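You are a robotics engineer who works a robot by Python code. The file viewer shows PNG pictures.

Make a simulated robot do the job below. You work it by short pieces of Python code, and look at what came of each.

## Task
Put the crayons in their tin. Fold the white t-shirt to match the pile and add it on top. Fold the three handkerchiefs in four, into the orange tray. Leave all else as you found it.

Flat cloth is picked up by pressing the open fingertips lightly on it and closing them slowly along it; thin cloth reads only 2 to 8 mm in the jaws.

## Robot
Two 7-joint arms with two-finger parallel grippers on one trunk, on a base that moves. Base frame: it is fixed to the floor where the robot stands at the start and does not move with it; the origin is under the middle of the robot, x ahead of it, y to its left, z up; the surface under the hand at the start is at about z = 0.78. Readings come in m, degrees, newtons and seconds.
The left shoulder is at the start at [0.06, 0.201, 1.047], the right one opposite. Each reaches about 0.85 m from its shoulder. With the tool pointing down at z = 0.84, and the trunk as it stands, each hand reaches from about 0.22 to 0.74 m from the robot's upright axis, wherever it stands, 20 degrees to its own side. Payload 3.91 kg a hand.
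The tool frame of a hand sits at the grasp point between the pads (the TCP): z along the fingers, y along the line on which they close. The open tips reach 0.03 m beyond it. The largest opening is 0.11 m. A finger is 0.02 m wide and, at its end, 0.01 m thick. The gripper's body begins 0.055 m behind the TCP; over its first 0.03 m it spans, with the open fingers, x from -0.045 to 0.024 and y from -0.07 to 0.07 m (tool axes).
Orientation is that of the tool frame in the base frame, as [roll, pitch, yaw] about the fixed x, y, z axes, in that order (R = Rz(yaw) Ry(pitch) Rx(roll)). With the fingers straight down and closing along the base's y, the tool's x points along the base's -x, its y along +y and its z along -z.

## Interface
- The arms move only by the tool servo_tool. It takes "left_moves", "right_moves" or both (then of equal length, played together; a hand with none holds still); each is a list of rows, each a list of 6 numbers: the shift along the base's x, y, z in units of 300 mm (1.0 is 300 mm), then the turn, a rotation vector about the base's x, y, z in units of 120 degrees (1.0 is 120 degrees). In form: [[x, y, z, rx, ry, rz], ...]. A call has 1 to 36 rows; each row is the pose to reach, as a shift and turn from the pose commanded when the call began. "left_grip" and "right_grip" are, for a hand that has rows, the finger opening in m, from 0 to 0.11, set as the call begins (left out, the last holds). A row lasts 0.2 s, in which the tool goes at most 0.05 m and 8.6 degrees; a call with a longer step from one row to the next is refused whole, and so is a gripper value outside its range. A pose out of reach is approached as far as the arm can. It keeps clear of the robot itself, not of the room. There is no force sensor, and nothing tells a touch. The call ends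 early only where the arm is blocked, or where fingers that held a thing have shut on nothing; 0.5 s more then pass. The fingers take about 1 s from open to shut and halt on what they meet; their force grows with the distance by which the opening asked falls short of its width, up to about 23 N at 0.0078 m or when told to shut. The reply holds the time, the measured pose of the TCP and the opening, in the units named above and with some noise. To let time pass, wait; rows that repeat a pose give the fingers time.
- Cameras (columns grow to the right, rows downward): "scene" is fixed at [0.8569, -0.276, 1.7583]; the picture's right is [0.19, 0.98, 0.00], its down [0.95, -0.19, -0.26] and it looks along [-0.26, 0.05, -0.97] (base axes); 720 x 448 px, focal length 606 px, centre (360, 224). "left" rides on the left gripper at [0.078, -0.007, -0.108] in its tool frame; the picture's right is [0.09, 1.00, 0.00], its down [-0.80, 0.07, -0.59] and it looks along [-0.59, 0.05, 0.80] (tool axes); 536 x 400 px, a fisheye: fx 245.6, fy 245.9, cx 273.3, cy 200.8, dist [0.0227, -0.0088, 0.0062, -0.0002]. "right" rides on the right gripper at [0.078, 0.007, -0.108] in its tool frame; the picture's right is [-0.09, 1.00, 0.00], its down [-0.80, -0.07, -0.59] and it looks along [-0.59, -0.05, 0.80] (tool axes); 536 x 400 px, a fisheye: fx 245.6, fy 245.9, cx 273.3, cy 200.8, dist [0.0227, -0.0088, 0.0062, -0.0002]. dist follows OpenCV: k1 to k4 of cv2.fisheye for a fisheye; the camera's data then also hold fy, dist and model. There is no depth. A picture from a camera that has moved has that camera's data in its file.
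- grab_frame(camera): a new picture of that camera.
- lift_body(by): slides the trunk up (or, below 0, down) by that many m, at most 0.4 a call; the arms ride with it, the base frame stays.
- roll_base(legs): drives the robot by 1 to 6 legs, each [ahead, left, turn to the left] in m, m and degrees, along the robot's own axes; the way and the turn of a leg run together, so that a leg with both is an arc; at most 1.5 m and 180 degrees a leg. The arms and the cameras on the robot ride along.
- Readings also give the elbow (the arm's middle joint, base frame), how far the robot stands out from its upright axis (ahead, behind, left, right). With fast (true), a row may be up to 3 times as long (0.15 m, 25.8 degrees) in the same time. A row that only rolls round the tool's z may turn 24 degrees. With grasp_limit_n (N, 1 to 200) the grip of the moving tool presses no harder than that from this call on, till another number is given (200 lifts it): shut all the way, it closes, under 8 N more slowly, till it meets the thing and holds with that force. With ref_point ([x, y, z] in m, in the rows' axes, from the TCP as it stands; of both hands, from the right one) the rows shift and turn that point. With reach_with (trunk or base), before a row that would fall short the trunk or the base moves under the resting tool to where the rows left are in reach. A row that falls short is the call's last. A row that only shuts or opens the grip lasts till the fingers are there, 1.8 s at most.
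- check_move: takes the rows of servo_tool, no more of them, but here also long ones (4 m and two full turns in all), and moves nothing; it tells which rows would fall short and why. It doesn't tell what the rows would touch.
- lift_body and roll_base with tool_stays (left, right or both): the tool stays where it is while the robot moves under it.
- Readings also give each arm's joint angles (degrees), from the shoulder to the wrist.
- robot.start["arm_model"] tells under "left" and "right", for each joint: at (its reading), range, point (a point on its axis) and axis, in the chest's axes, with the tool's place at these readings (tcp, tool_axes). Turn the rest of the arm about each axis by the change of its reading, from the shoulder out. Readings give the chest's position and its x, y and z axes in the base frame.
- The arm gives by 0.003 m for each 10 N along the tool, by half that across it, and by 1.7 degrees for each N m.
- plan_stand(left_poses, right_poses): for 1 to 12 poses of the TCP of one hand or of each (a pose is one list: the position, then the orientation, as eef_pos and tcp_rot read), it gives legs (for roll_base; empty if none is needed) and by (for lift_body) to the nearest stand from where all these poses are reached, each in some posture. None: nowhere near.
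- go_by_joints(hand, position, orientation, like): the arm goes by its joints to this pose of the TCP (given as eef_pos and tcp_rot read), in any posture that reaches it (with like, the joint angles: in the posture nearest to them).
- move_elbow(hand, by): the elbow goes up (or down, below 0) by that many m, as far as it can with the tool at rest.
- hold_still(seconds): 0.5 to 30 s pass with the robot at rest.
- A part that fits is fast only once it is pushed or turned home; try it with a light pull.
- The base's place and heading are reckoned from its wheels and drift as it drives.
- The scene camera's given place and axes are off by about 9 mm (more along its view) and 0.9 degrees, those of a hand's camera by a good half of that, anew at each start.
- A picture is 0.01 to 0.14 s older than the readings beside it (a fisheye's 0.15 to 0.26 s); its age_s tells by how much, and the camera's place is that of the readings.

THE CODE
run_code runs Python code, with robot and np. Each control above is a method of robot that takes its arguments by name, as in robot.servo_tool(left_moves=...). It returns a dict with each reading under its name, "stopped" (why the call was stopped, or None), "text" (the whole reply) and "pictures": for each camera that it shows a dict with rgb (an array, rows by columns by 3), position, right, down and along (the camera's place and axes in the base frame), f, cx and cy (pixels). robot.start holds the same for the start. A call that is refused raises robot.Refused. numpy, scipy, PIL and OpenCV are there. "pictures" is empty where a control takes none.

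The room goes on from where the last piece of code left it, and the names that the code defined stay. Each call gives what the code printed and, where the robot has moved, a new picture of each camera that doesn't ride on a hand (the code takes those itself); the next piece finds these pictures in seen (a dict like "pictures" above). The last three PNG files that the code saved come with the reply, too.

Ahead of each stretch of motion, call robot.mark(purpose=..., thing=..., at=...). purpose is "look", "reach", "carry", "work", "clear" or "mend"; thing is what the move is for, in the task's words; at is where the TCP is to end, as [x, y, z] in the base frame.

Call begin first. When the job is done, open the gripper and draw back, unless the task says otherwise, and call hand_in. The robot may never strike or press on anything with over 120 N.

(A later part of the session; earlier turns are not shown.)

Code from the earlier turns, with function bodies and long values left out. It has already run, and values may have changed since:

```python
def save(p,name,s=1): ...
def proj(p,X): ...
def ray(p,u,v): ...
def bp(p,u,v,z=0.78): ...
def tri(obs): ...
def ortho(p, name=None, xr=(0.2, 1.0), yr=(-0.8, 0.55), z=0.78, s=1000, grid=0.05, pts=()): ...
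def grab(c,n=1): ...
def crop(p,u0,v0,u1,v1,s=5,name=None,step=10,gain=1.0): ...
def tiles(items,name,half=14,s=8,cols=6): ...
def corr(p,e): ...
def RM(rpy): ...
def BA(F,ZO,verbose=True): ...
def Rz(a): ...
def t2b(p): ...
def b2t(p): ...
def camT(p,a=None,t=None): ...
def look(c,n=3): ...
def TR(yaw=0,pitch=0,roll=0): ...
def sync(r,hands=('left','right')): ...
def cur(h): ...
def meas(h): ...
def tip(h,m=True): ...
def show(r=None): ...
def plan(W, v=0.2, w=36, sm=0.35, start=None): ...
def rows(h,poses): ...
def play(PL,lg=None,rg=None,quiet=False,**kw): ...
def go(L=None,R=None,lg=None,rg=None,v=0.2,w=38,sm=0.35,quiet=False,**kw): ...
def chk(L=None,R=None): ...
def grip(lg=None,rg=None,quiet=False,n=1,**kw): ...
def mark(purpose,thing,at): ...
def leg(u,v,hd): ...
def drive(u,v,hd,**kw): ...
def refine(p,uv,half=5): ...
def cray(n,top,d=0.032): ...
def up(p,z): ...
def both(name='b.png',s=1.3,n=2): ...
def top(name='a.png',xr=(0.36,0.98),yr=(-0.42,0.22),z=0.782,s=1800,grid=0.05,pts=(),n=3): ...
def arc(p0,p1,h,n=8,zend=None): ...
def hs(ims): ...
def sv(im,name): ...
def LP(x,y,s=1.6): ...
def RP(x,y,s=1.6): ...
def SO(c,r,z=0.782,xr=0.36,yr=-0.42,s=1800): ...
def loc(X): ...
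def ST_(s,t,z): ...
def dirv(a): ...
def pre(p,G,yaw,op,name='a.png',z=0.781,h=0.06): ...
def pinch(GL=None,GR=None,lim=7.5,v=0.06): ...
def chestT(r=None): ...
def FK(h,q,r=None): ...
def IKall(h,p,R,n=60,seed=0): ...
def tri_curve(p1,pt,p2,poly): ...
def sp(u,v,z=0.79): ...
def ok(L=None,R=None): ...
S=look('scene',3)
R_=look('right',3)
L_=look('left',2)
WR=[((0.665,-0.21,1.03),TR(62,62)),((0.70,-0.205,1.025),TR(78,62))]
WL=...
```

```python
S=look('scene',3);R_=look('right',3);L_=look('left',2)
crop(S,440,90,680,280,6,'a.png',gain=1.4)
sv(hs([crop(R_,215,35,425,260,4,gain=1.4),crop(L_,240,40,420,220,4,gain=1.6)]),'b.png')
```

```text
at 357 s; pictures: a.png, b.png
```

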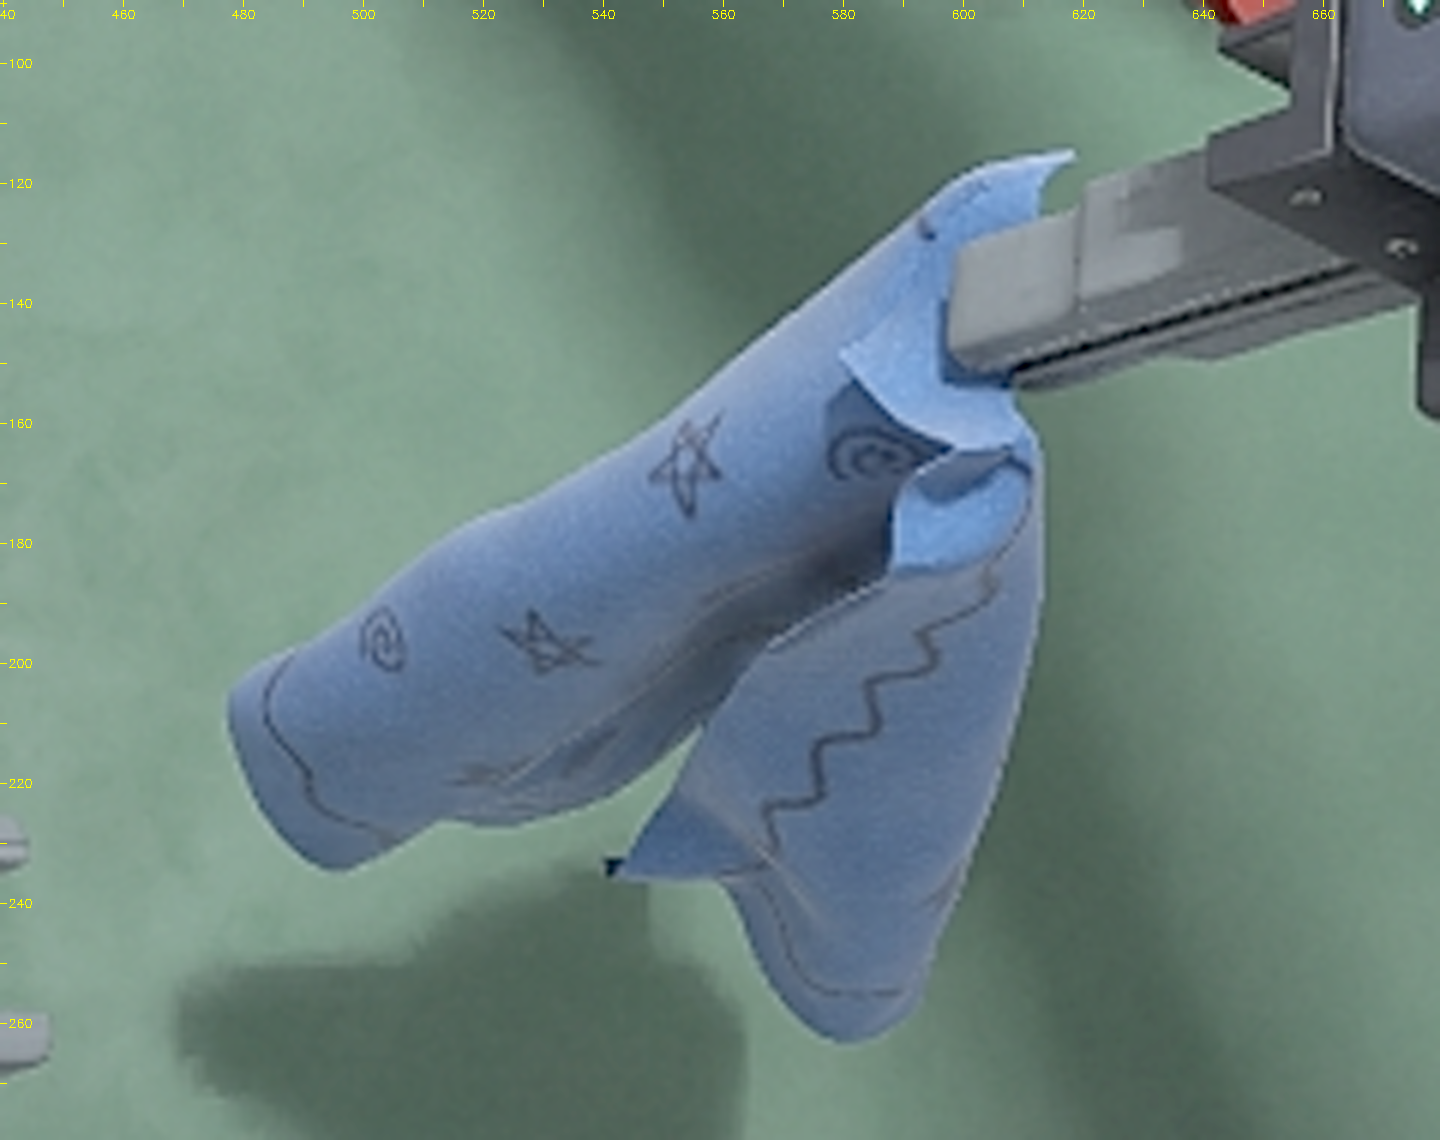

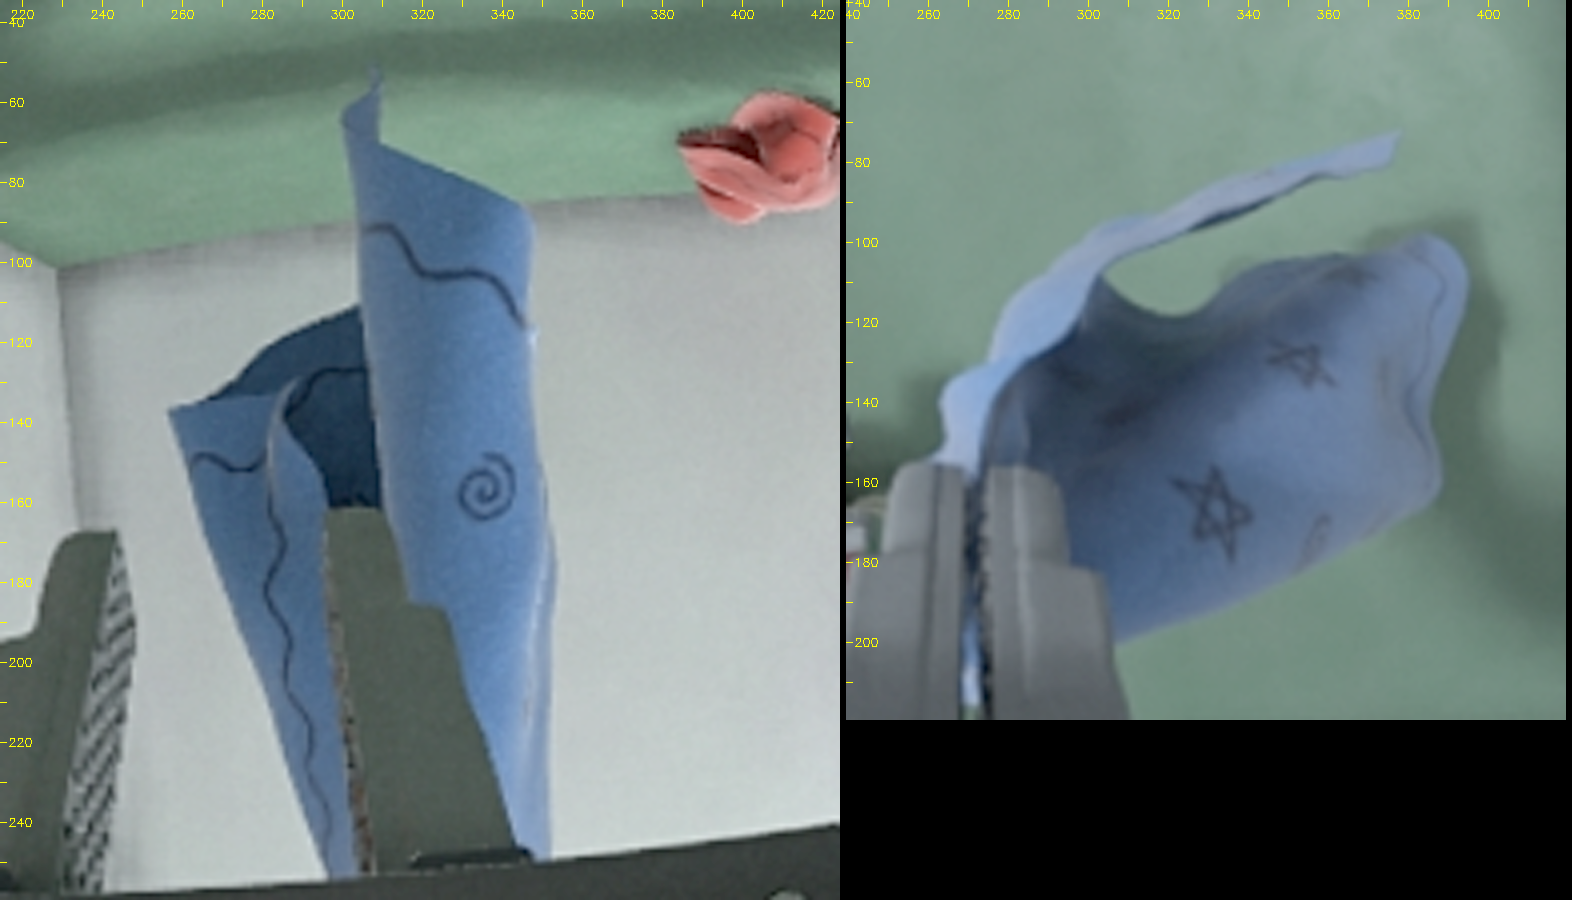

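```python
print('B',tri([(S,541.5,234),(R_,288,131)]))
print('line end',tri([(S,566,233),(R_,281,149)]))
print('loop',tri([(S,581,263),(R_,257,137)]))
print('edge',tri([(S,553,221),(R_,295,153)]))
print('lower edge',tri([(S,560,236),(R_,281,133)]))
print('Dloop',tri([(S,495,234),(R_,310,70)]),tri([(S,477,207),(R_,340,84)]))
print('spiral',tri([(S,503,196),(R_,336,156)]))
sil=[(495,234),(512,226),(527,227),(545,220),(557,210)]
for pt in[(303,80),(304,100),(306,125),(309,150)]: print(pt,tri_curve(R_,pt,S,[(495,234),(512,226),(540,212),(565,192),(585,178)]))
```

```text
B (array([ 0.71589391, -0.06663877,  0.97981067]), [np.float64(0.001532094981618817), np.float64(0.0015320949816188983)])
line end (array([ 0.72908502, -0.04388273,  1.00005604]), [np.float64(0.0008541714242744874), np.float64(0.0008541714242744486)])
loop (array([ 0.76738197, -0.03039616,  0.97856904]), [np.float64(0.001702502246048405), np.float64(0.0017025022460486713)])
edge (array([ 0.70963734, -0.05665705,  1.00710059]), [np.float64(0.00017294815961918373), np.float64(0.00017294815961928236)])
lower edge (array([ 0.72749443, -0.04443446,  0.97913092]), [np.float64(0.0005167760881835242), np.float64(0.0005167760881834391)])
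Dloop (array([ 0.68354993, -0.10788715,  0.92098972]), [np.float64(0.006175492342304254), np.float64(0.006175492342303977)]) (array([ 0.6498043 , -0.12749296,  0.9471056 ]), [np.float64(0.0003344098272755509), np.float64(0.00033440982727572755)])
spiral (array([ 0.66023082, -0.10910456,  1.014639  ]), [np.float64(0.0005249009519691114), np.float64(0.0005249009519691259)])
(303, 80) (array([ 0.688, -0.091,  0.927]), np.float64(0.0), array([508., 228.]))
(304, 100) (array([ 0.69 , -0.085,  0.949]), np.float64(0.0), array([515., 224.]))
(306, 125) (array([ 0.691, -0.076,  0.976]), np.float64(0.0), array([527., 218.]))
(309, 150) (array([ 0.691, -0.063,  1.005]), np.float64(0.0), array([543., 210.]))
at 357 s; pictures: none, as the robot has not moved
```

```python
WR=[((0.722,-0.12,1.012),TR(90,64)),((0.722,-0.037,0.997),TR(92,68))]
if ok(R=WR):
    mark('reach','second corner of the blue handkerchief',WR[-1][0])
    go(R=WR,rg=0.036,v=0.11,w=25)
    R_=look('right',2);S=look('scene',2)
    sv(hs([crop(R_,190,60,400,260,4,gain=1.4),crop(S,470,150,620,280,6,gain=1.4)]),'a.png')
```

```text
t 359.0 stopped None base [ 0.173 -0.146] -0.5 out [0.61, 0.29, 0.29, 0.42] chest z 1.0457
  left tip [ 0.6748 -0.0447  1.1897] err [-0.   0.4 -0.4] ypr [-27.1  -0.2 -28.3] open 0.002 elb [0.42 0.08 1.33] q [-22.0, 35.8, -19.9, 44.8, 19.4, 112.1, -14.3]
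  right tip [ 0.7218 -0.0373  0.9966] err [-0.1 -0.3 -0.3] ypr [92.3 67.9 -0.1] open 0.0362 elb [ 0.54 -0.49  1.01] q [25.0, 88.2, 88.5, 78.0, -51.9, 54.7, -51.4]
at 359 s; pictures: scene, a.png
```

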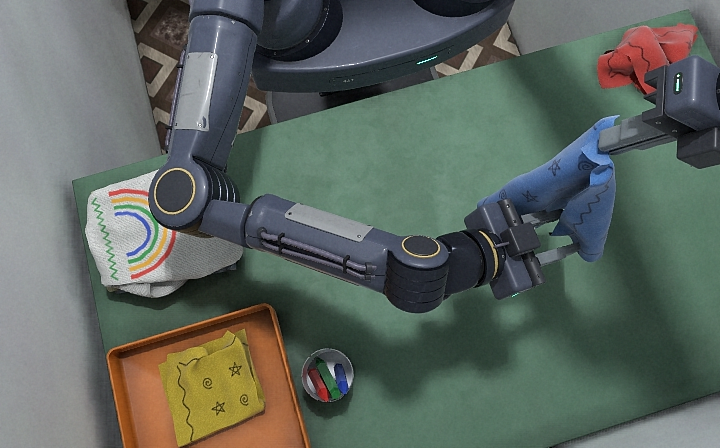

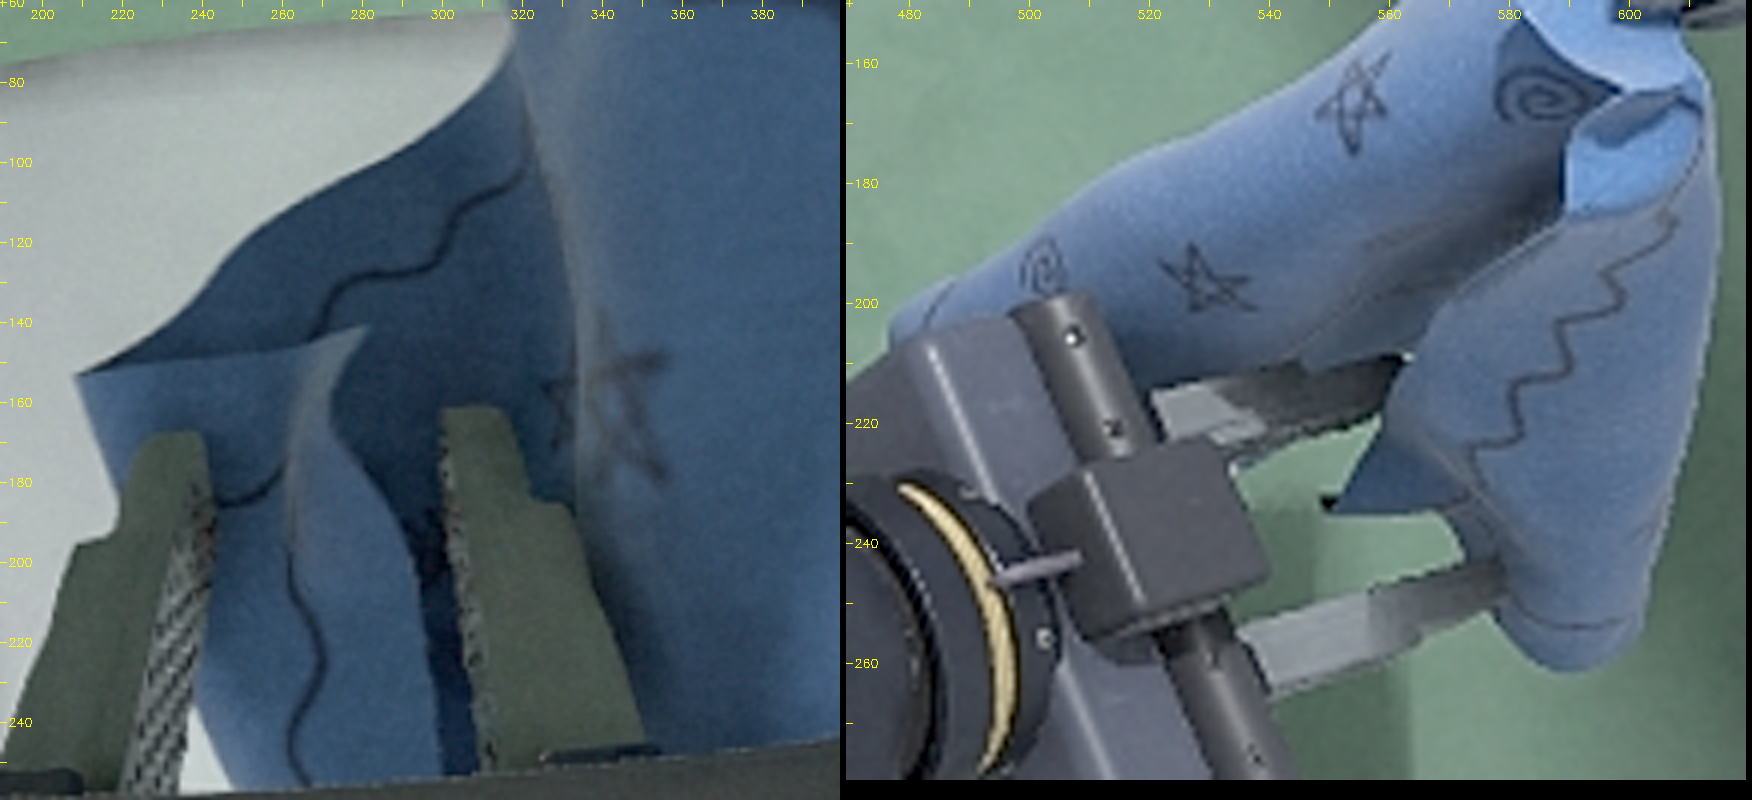

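```python
r=grip(rg=0.0,grasp_limit_n=16,quiet=True);print(r['right_opening'])
WL=[((0.668,-0.005,1.14),TR(-45,0,-3)),((0.66,0.025,1.08),TR(-105,0,0))]
WR=[((0.712,-0.125,1.015),TR(90,42)),((0.66,-0.185,1.08),TR(90,0))]
if r['right_opening']>0.001 and ok(L=WL,R=WR):
    mark('work','blue handkerchief',(0.66,-0.185,1.08))
    go(L=WL,R=WR,v=0.15,w=38)
```

```text
0.0017
t 365.3 stopped None base [ 0.173 -0.146] -0.5 out [0.54, 0.29, 0.32, 0.36] chest z 1.0457
  left tip [0.6595 0.0259 1.0797] err [-0.3  0.8 -0.3] ypr [-1.051e+02 -1.000e-01 -3.000e-01] open 0.002 elb [0.36 0.1  1.36] q [-25.5, 23.7, -14.5, 78.9, -14.1, 82.7, -90.3]
  right tip [ 0.6601 -0.185   1.08  ] err [ 0.1  0.  -0. ] ypr [90.1 -0.   0. ] open 0.0017 elb [ 0.49 -0.44  1.25] q [3.0, 49.8, 67.3, 70.9, -55.9, 103.0, -33.6]
at 366 s; pictures: scene
```

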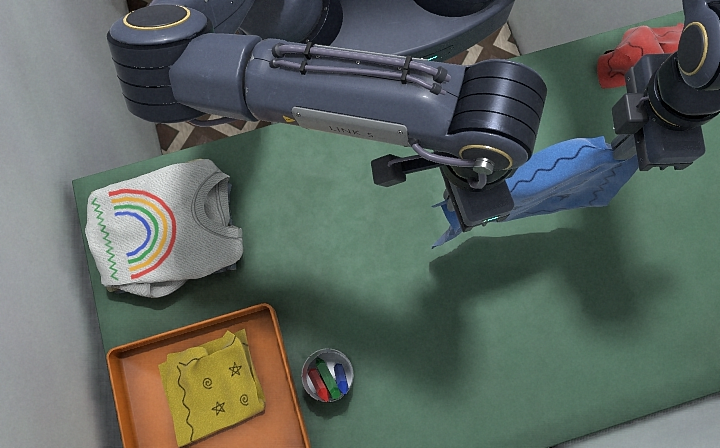

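```python
L_,R_=both('b.png',1.5,3);S=look('scene',4);crop(S,390,110,660,270,5,'a.png',gain=1.4);
```

```text
at 366 s; pictures: b.png, a.png
```

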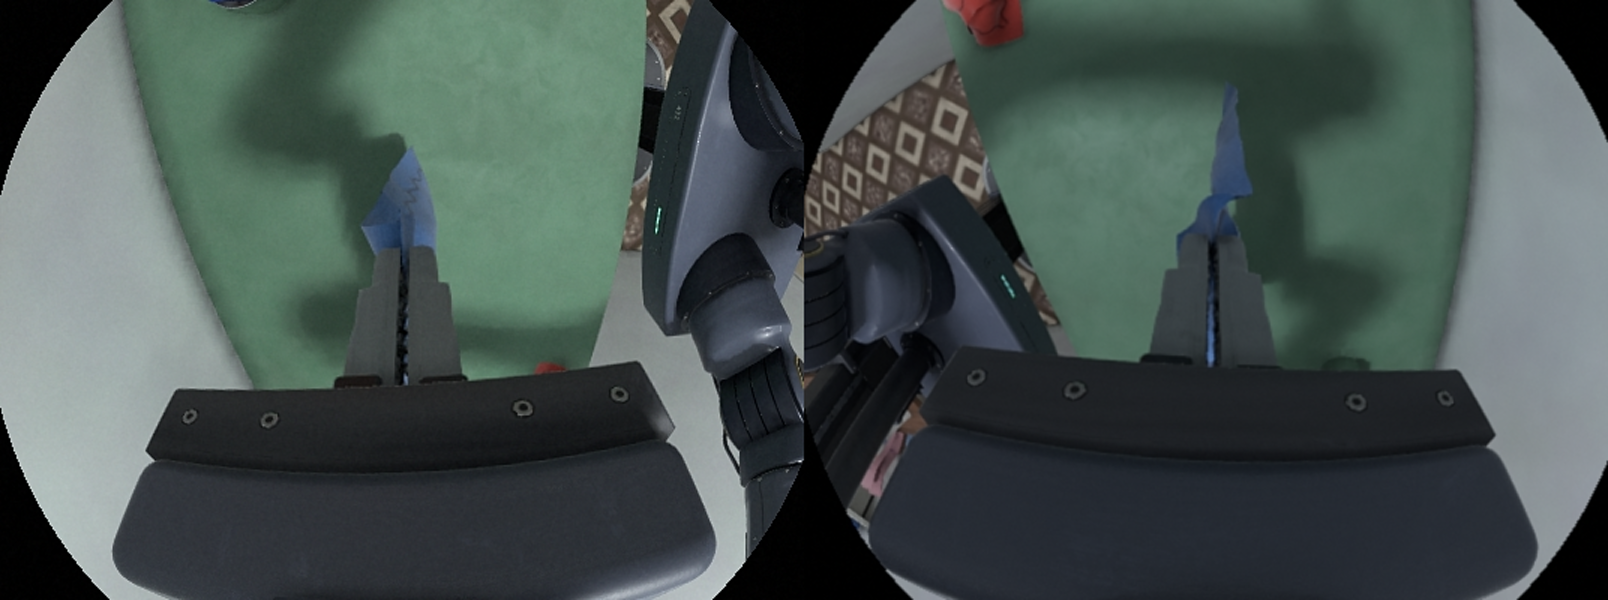

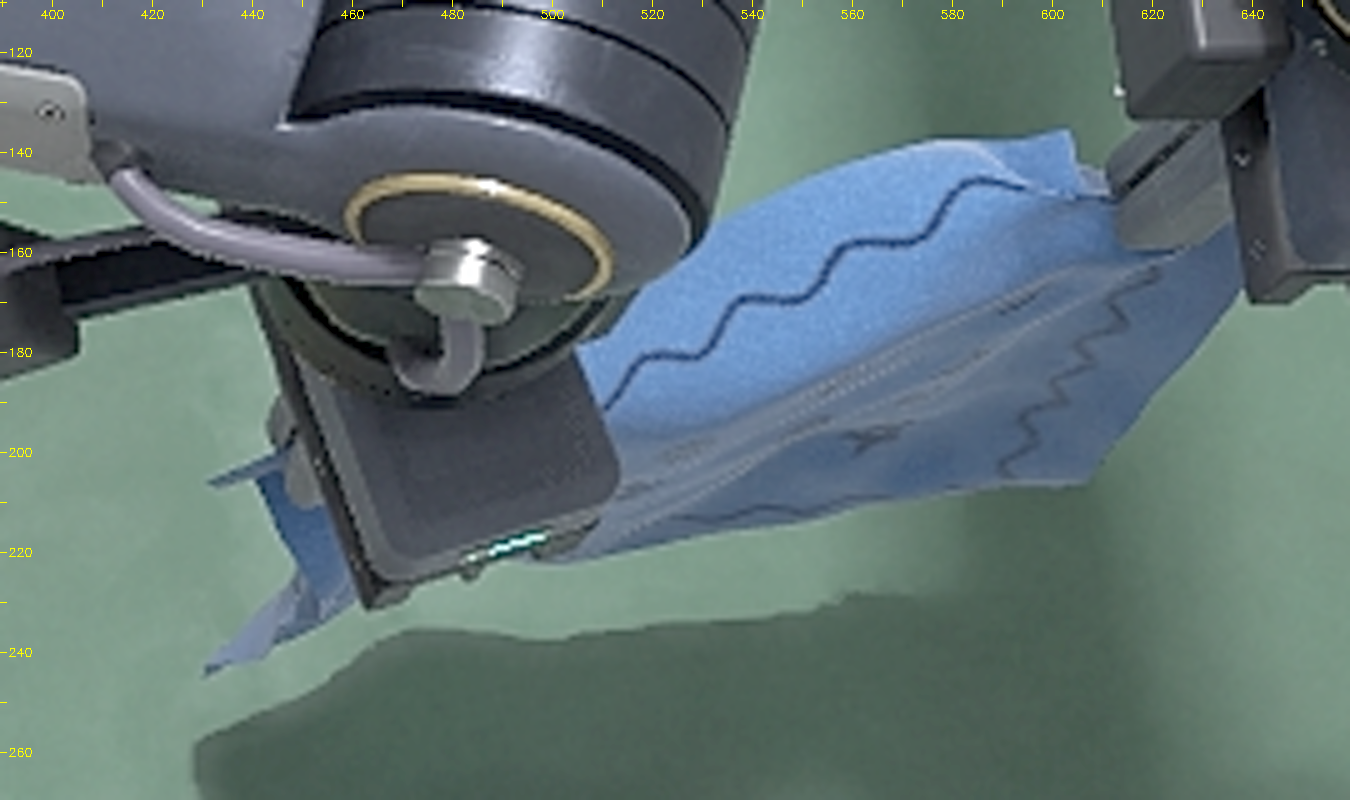

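```python
C_,e1=tri([(S,430.5,244),(R_,274,98)]);D_,e2=tri([(S,607,206),(L_,284,56)]);print(C_,e1,D_,e2,np.linalg.norm(C_-D_))
vl,vr=0.025,-0.19
P=[(0.665,1.042),(0.71,1.0),(0.755,0.96),(0.785,0.905)]
WL=[((u,vl,z),TR(y,0,0)) for (u,z),y in zip(P,(-108,-112,-116,-120))]
WR=[((u,vr,z),TR(90,0,0)) for u,z in P]
if 0.815<min(C_[2],D_[2]) and max(C_[2],D_[2])<0.87 and ok(L=WL,R=WR):
    mark('work','blue handkerchief',(0.785,vr,0.905))
    go(L=WL,R=WR,v=0.14)
    L_,R_=both('b.png',1.5,4);S=top('a.png',xr=(0.55,0.92),yr=(-0.3,0.15),s=2400,grid=0.02,n=5)
    a=ortho(R_,None,xr=(0.64,0.83),yr=(-0.24,-0.08),z=0.781,s=4500,grid=0.01)
    b=ortho(L_,None,xr=(0.64,0.83),yr=(-0.04,0.12),z=0.781,s=4500,grid=0.01)
    sv(np.clip(255*(hs([a,b])/255.)**0.7,0,255).astype(np.uint8),'c.png')
```

```text
[ 0.66102856 -0.18355148  0.83862013] [np.float64(0.0036926465671926873), np.float64(0.0036926465671926916)] [0.68765164 0.08331067 0.8725597 ] [np.float64(0.0023505760926770558), np.float64(0.002350576092677121)] 0.27032590157540415
at 366 s; pictures: none, as the robot has not moved
```

```python
vl,vr=0.022,-0.19
P=[(0.665,1.04),(0.71,1.0),(0.755,0.96),(0.785,0.912)]
WL=[((u,vl,z-0.026),TR(y,0,0)) for (u,z),y in zip(P,(-108,-112,-116,-120))]
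WR=[((u,vr,z),TR(90,0,0)) for u,z in P]
if ok(L=WL,R=WR):
    mark('work','blue handkerchief',(0.785,vr,0.912))
    go(L=WL,R=WR,v=0.13)
    L_,R_=both('b.png',1.5,4);S=top('a.png',xr=(0.55,0.92),yr=(-0.3,0.15),s=2400,grid=0.02,n=5)
    a=ortho(R_,None,xr=(0.64,0.83),yr=(-0.24,-0.08),z=0.781,s=4500,grid=0.01)
    b=ortho(L_,None,xr=(0.64,0.83),yr=(-0.04,0.12),z=0.781,s=4500,grid=0.01)
    sv(np.clip(255*(hs([a,b])/255.)**0.7,0,255).astype(np.uint8),'c.png')
```

```text
t 369.3 stopped None base [ 0.173 -0.146] -0.5 out [0.67, 0.29, 0.29, 0.33] chest z 1.0452
  left tip [0.7845 0.0225 0.8856] err [-0.6  0.6 -0.4] ypr [-1.198e+02  1.000e-01  1.000e-01] open 0.002 elb [0.5  0.08 1.25] q [-10.2, 53.2, -9.4, 63.9, -13.7, 65.3, -108.9]
  right tip [ 0.785  -0.1898  0.9119] err [-0.   0.2 -0.1] ypr [90.1 -0.   0. ] open 0.0017 elb [ 0.55 -0.4   1.15] q [1.7, 70.4, 55.2, 53.3, -67.8, 89.9, -48.0]
at 369 s; pictures: scene, b.png, a.png, c.png
```

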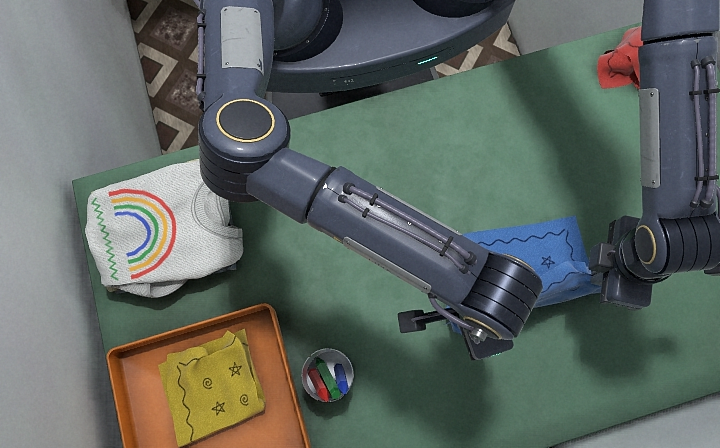

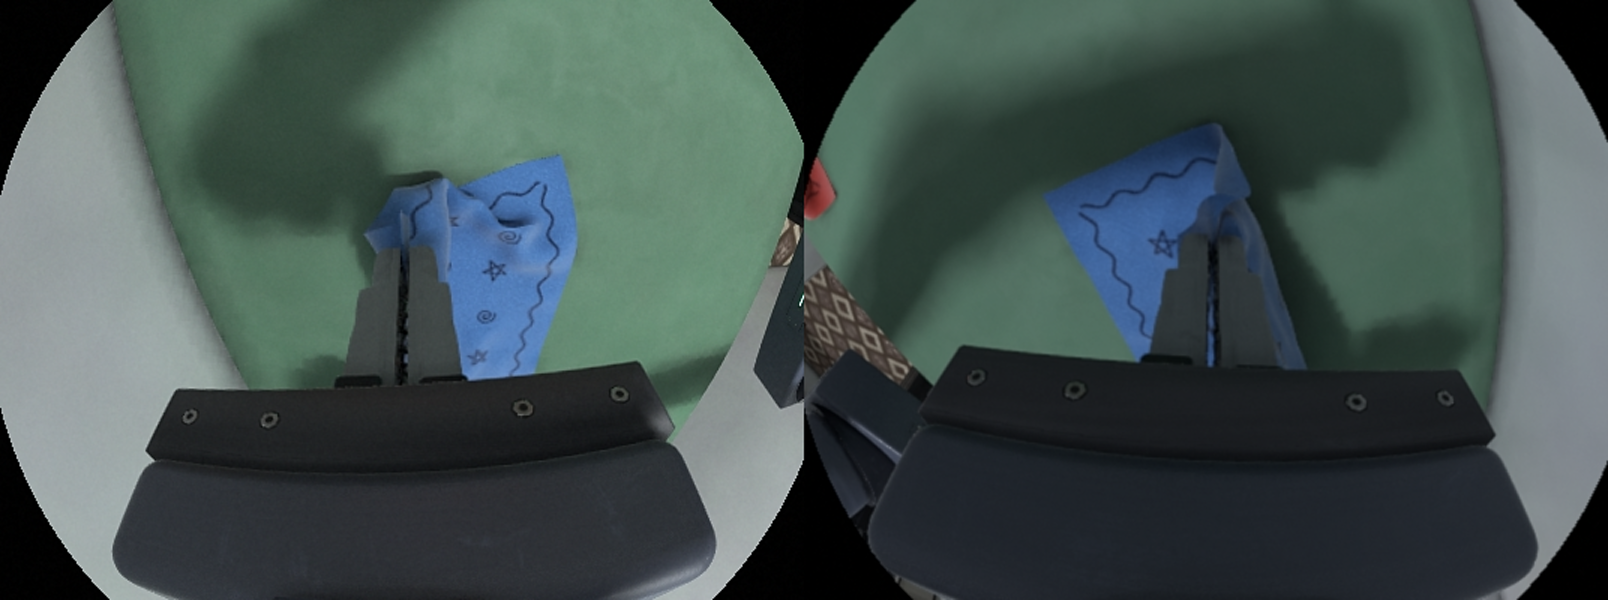

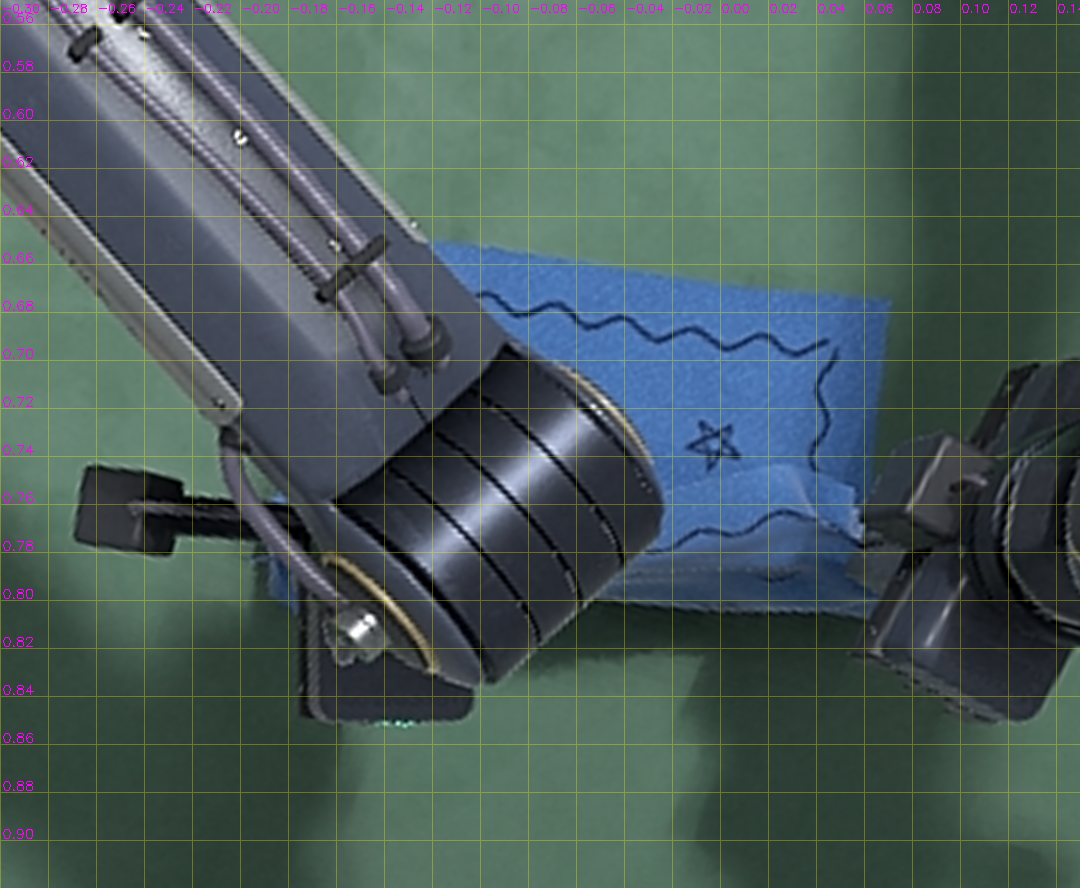

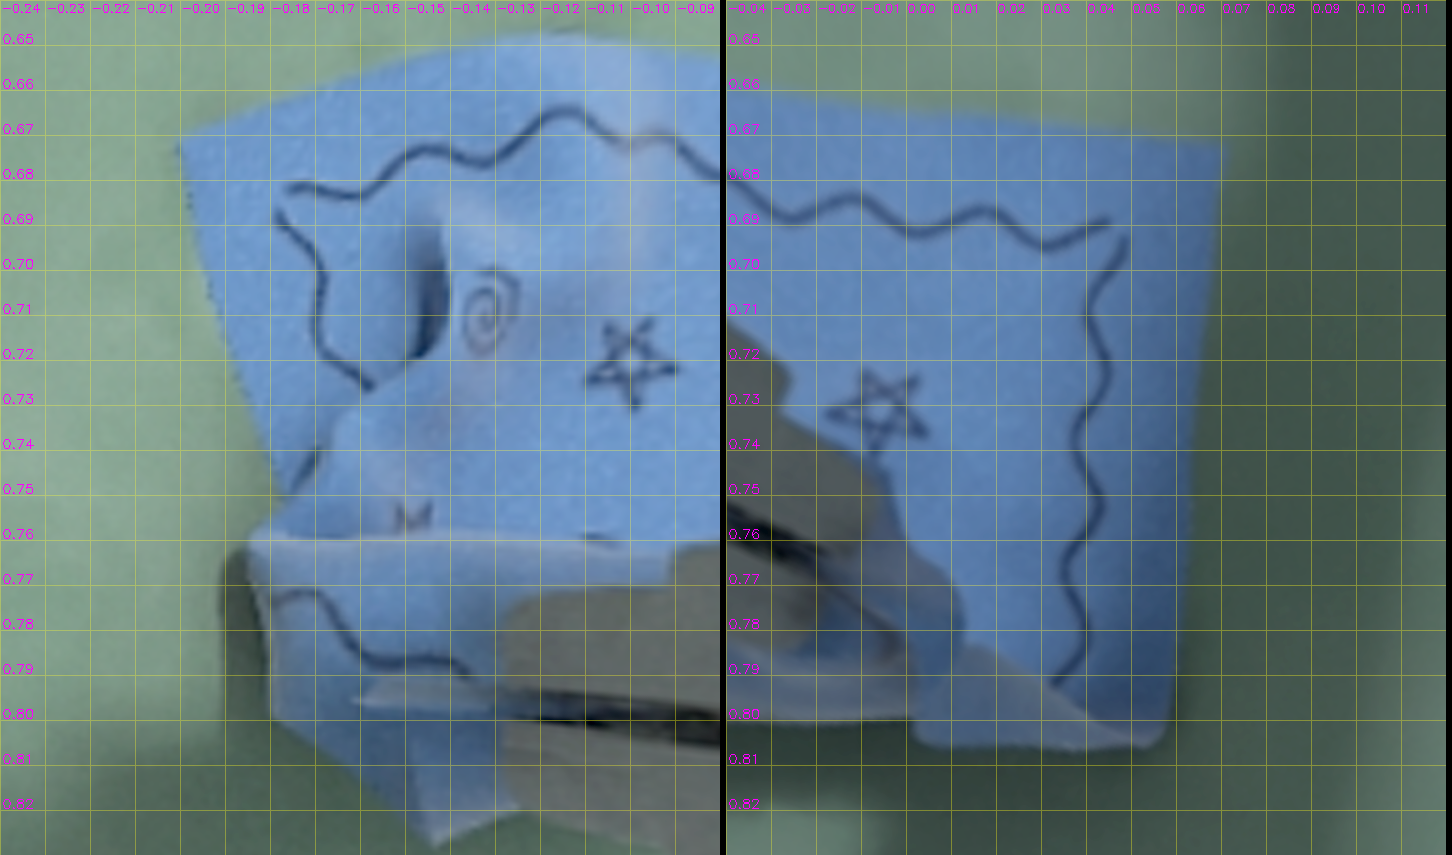

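```python
vl,vr=0.02,-0.195
WL=[((0.745,vl,0.95),TR(-112,10,0)),((0.68,vl,1.025),TR(-108,18,0))]
WR=[((0.745,vr,0.98),TR(90,-10,0)),((0.68,vr,1.057),TR(90,-18,0))]
if ok(L=WL,R=WR):
    mark('mend','blue handkerchief',(0.68,vr,1.057))
    go(L=WL,R=WR,v=0.15)
    L_,R_=both('b.png',1.5,2);S=look('scene',2);crop(S,390,110,660,290,5,'a.png',gain=1.4)
else: chk(L=WL,R=WR)
```

```text
t 372.1 stopped None base [ 0.173 -0.146] -0.5 out [0.58, 0.29, 0.34, 0.3] chest z 1.0457
  left tip [0.6799 0.0208 1.025 ] err [-0.   0.6  0.1] ypr [-107.9   17.8   -0.2] open 0.002 elb [0.4  0.13 1.33] q [-7.5, 29.5, -5.1, 77.1, -0.3, 78.9, -103.4]
  right tip [ 0.6797 -0.196   1.0573] err [-0.2 -1.   0.3] ypr [ 89.8 -18.1   0.2] open 0.0017 elb [ 0.48 -0.37  1.27] q [-14.2, 49.7, 39.6, 63.8, -54.3, 105.7, -40.4]
at 373 s; pictures: scene, b.png, a.png
```

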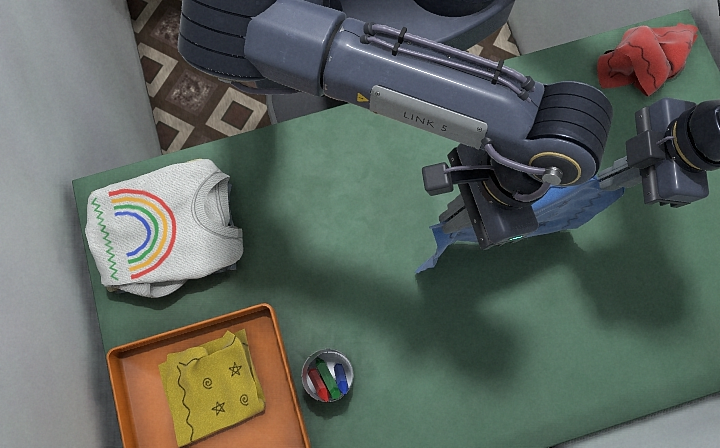

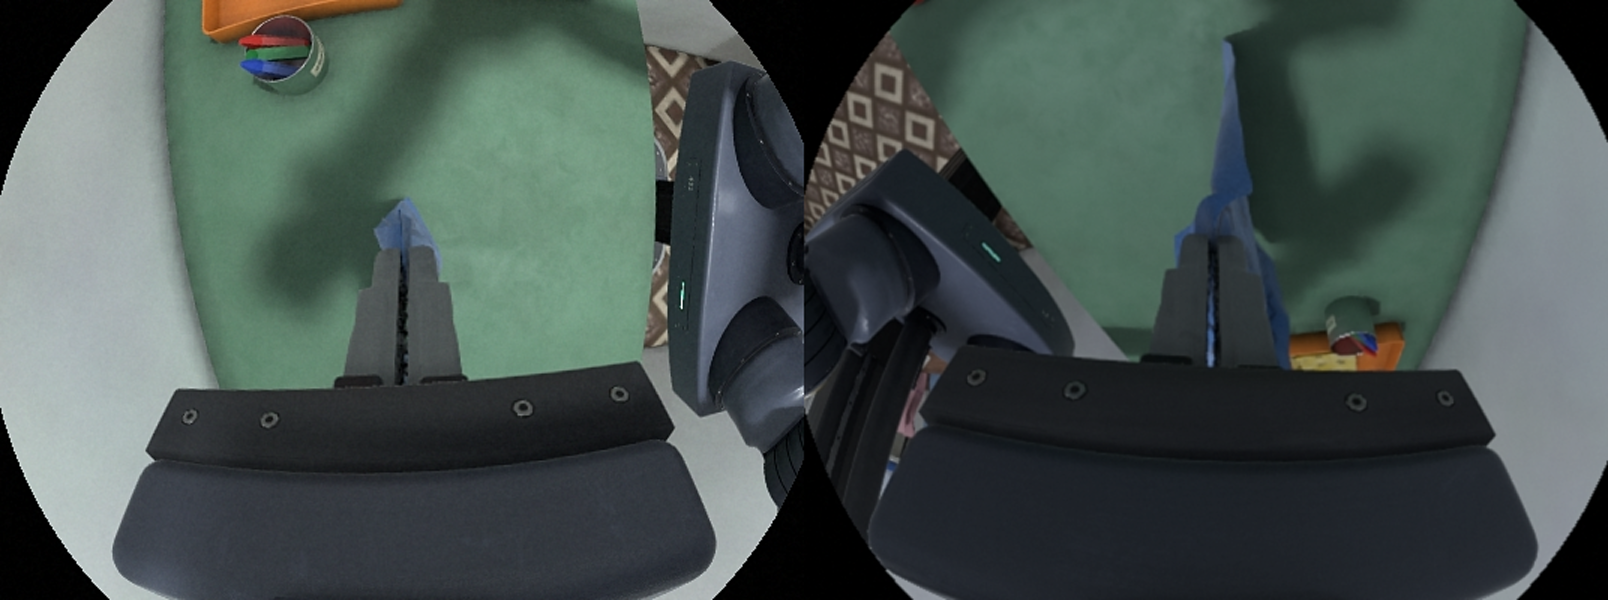

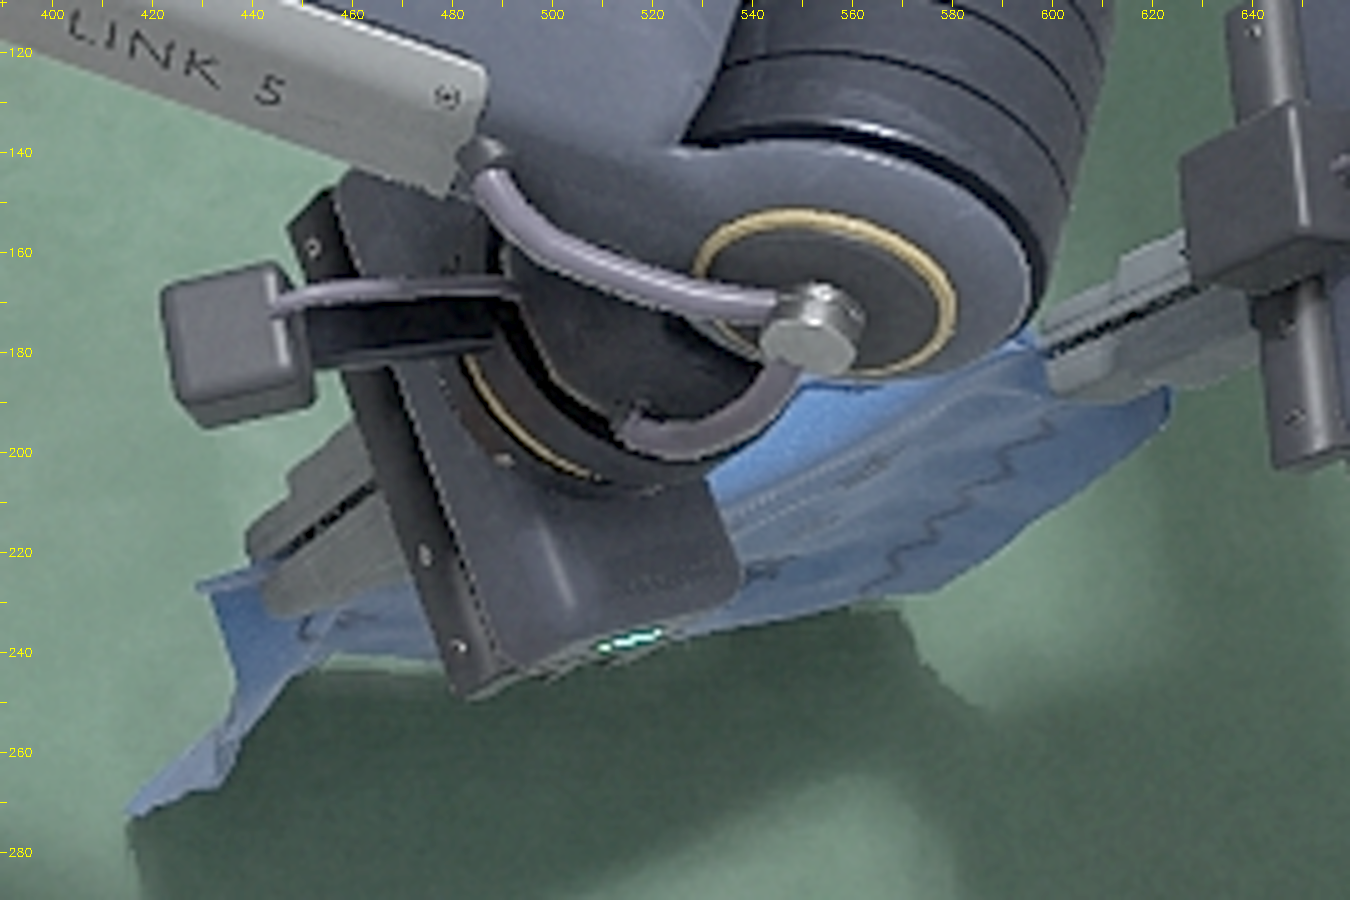

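```python
vl,vr=0.024,-0.198
P=[(0.61,1.052),(0.655,1.005),(0.72,0.96),(0.785,0.925)]
WL=[((u,vl,z-0.032),TR(y,15,0)) for (u,z),y in zip(P,(-108,-112,-116,-120))]
WR=[((u,vr,z),TR(90,-15,0)) for u,z in P]
if ok(L=WL,R=WR):
    mark('work','blue handkerchief',(0.785,vr,0.925))
    go(L=WL,R=WR,v=0.13)
    L_,R_=both('b.png',1.5,4);S=top('a.png',xr=(0.55,0.92),yr=(-0.3,0.15),s=2400,grid=0.02,n=5)
    a=ortho(R_,None,xr=(0.64,0.83),yr=(-0.24,-0.08),z=0.781,s=4500,grid=0.01)
    b=ortho(L_,None,xr=(0.64,0.83),yr=(-0.04,0.12),z=0.781,s=4500,grid=0.01)
    sv(np.clip(255*(hs([a,b])/255.)**0.7,0,255).astype(np.uint8),'c.png')
else: chk(L=WL,R=WR)
```

```text
t 376.0 stopped None base [ 0.173 -0.146] -0.5 out [0.69, 0.29, 0.32, 0.29] chest z 1.0465
  left tip [0.7846 0.024  0.8921] err [-0.3 -0.2 -0.9] ypr [-119.9   14.9   -0.4] open 0.002 elb [0.52 0.1  1.22] q [-2.3, 57.0, -5.1, 52.9, -3.1, 77.6, -118.1]
  right tip [ 0.7854 -0.1988  0.9254] err [ 0.6 -0.8  0.4] ypr [ 90.1 -15.1   0.4] open 0.0017 elb [ 0.54 -0.33  1.18] q [-11.5, 69.0, 34.0, 45.4, -60.8, 94.6, -51.1]
at 376 s; pictures: scene, b.png, a.png, c.png
```

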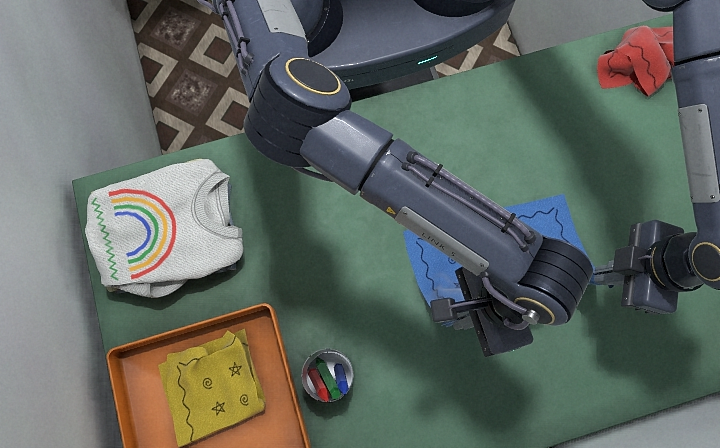

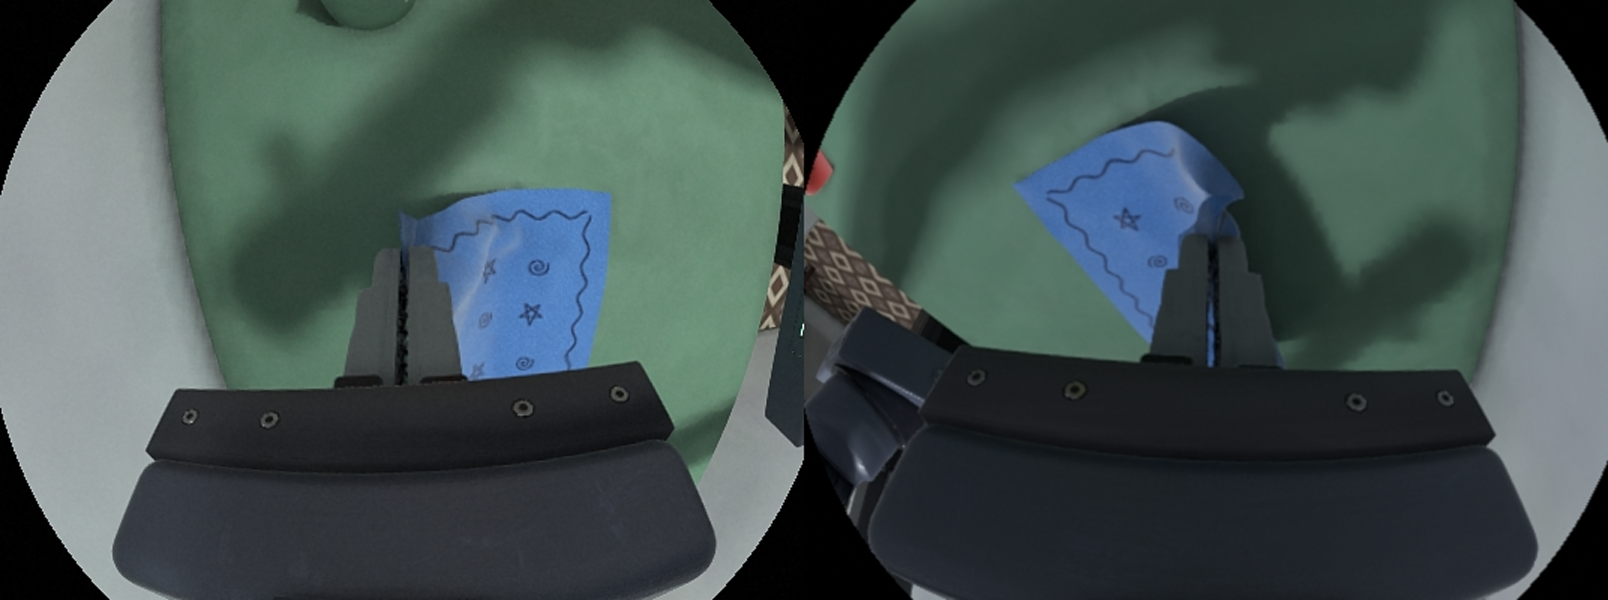

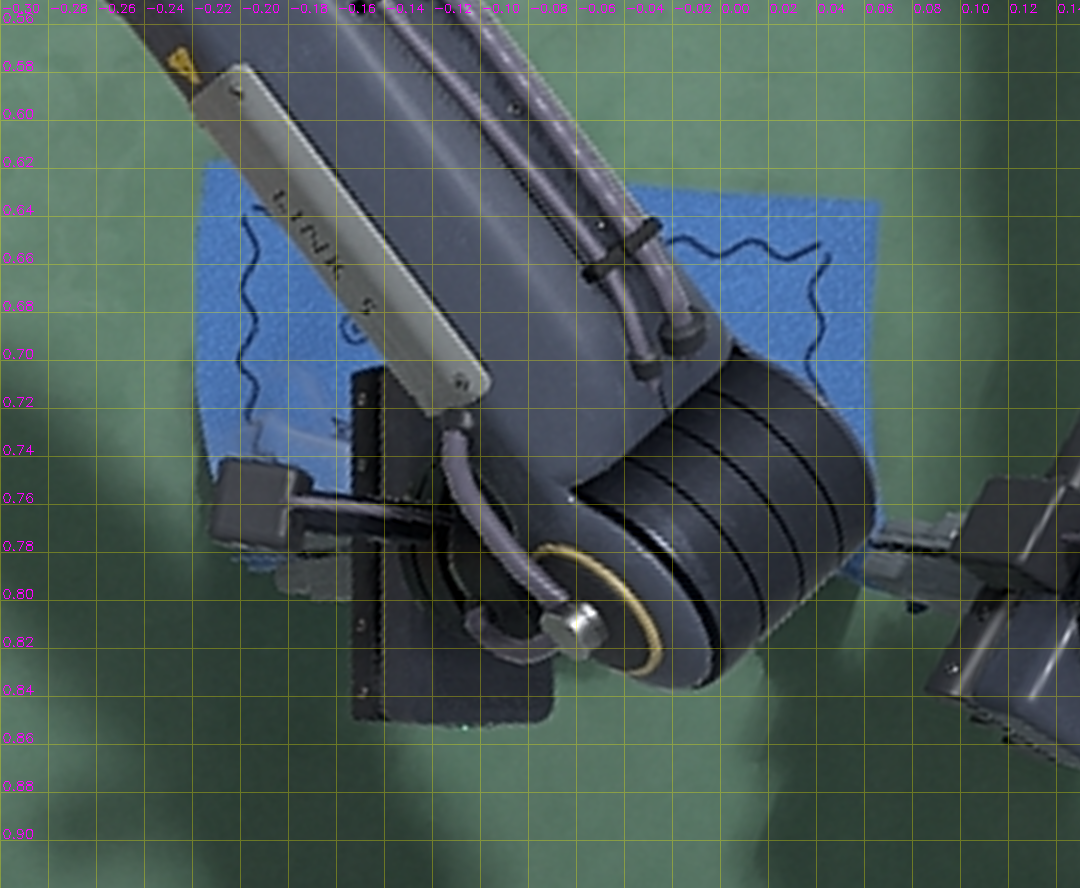

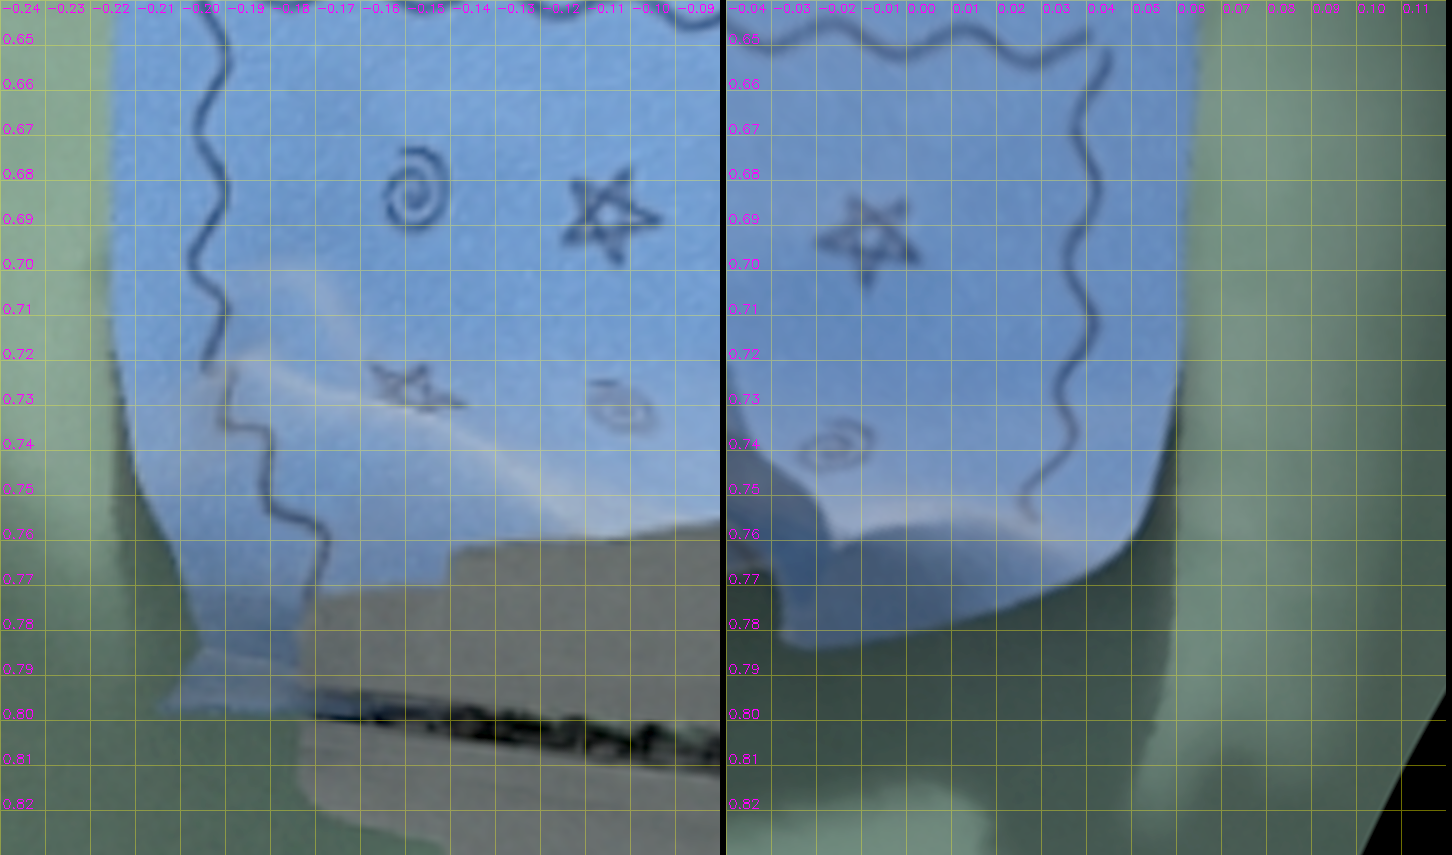

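```python
WR=[((0.765,-0.202,0.895),TR(88,-14,-8)),((0.72,-0.201,0.878),TR(86,-12,-20)),((0.68,-0.2,0.845),TR(84,-10,-33)),((0.648,-0.198,0.803),TR(82,-8,-45))]
WL=[((0.775,0.018,0.867),TR(-124,12)),((0.742,0.016,0.855),TR(-129,8)),((0.712,0.015,0.833),TR(-134,4)),((0.686,0.016,0.802),TR(-138,0))]
if ok(L=WL,R=WR):
    mark('work','blue handkerchief',WR[-1][0])
    go(L=WL,R=WR,v=0.1,w=30)
    L_,R_=both('b.png',1.5,4);S=top('a.png',xr=(0.55,0.86),yr=(-0.3,0.15),s=2800,grid=0.02,n=5)
    b=ortho(L_,'c.png',xr=(0.60,0.80),yr=(-0.06,0.12),z=0.783,s=4500,grid=0.01)
else: chk(L=WL,R=WR)
```

```text
t 379.0 stopped None base [ 0.173 -0.146] -0.5 out [0.59, 0.29, 0.29, 0.29] chest z 1.0466
  left tip [0.6851 0.0168 0.8017] err [-0.8  0.7 -0.3] ypr [-138.    -0.    -0.3] open 0.002 elb [0.49 0.08 1.27] q [-10.8, 49.2, -10.2, 92.5, -18.9, 41.9, -119.0]
  right tip [ 0.6479 -0.1987  0.8038] err [-0.  -0.7  0.9] ypr [ 82.2  -8.1 -44.6] open 0.0017 elb [ 0.52 -0.34  1.22] q [-14.5, 62.1, 19.6, 119.4, -119.5, 68.1, 43.9]
at 379 s; pictures: scene, b.png, a.png, c.png
```

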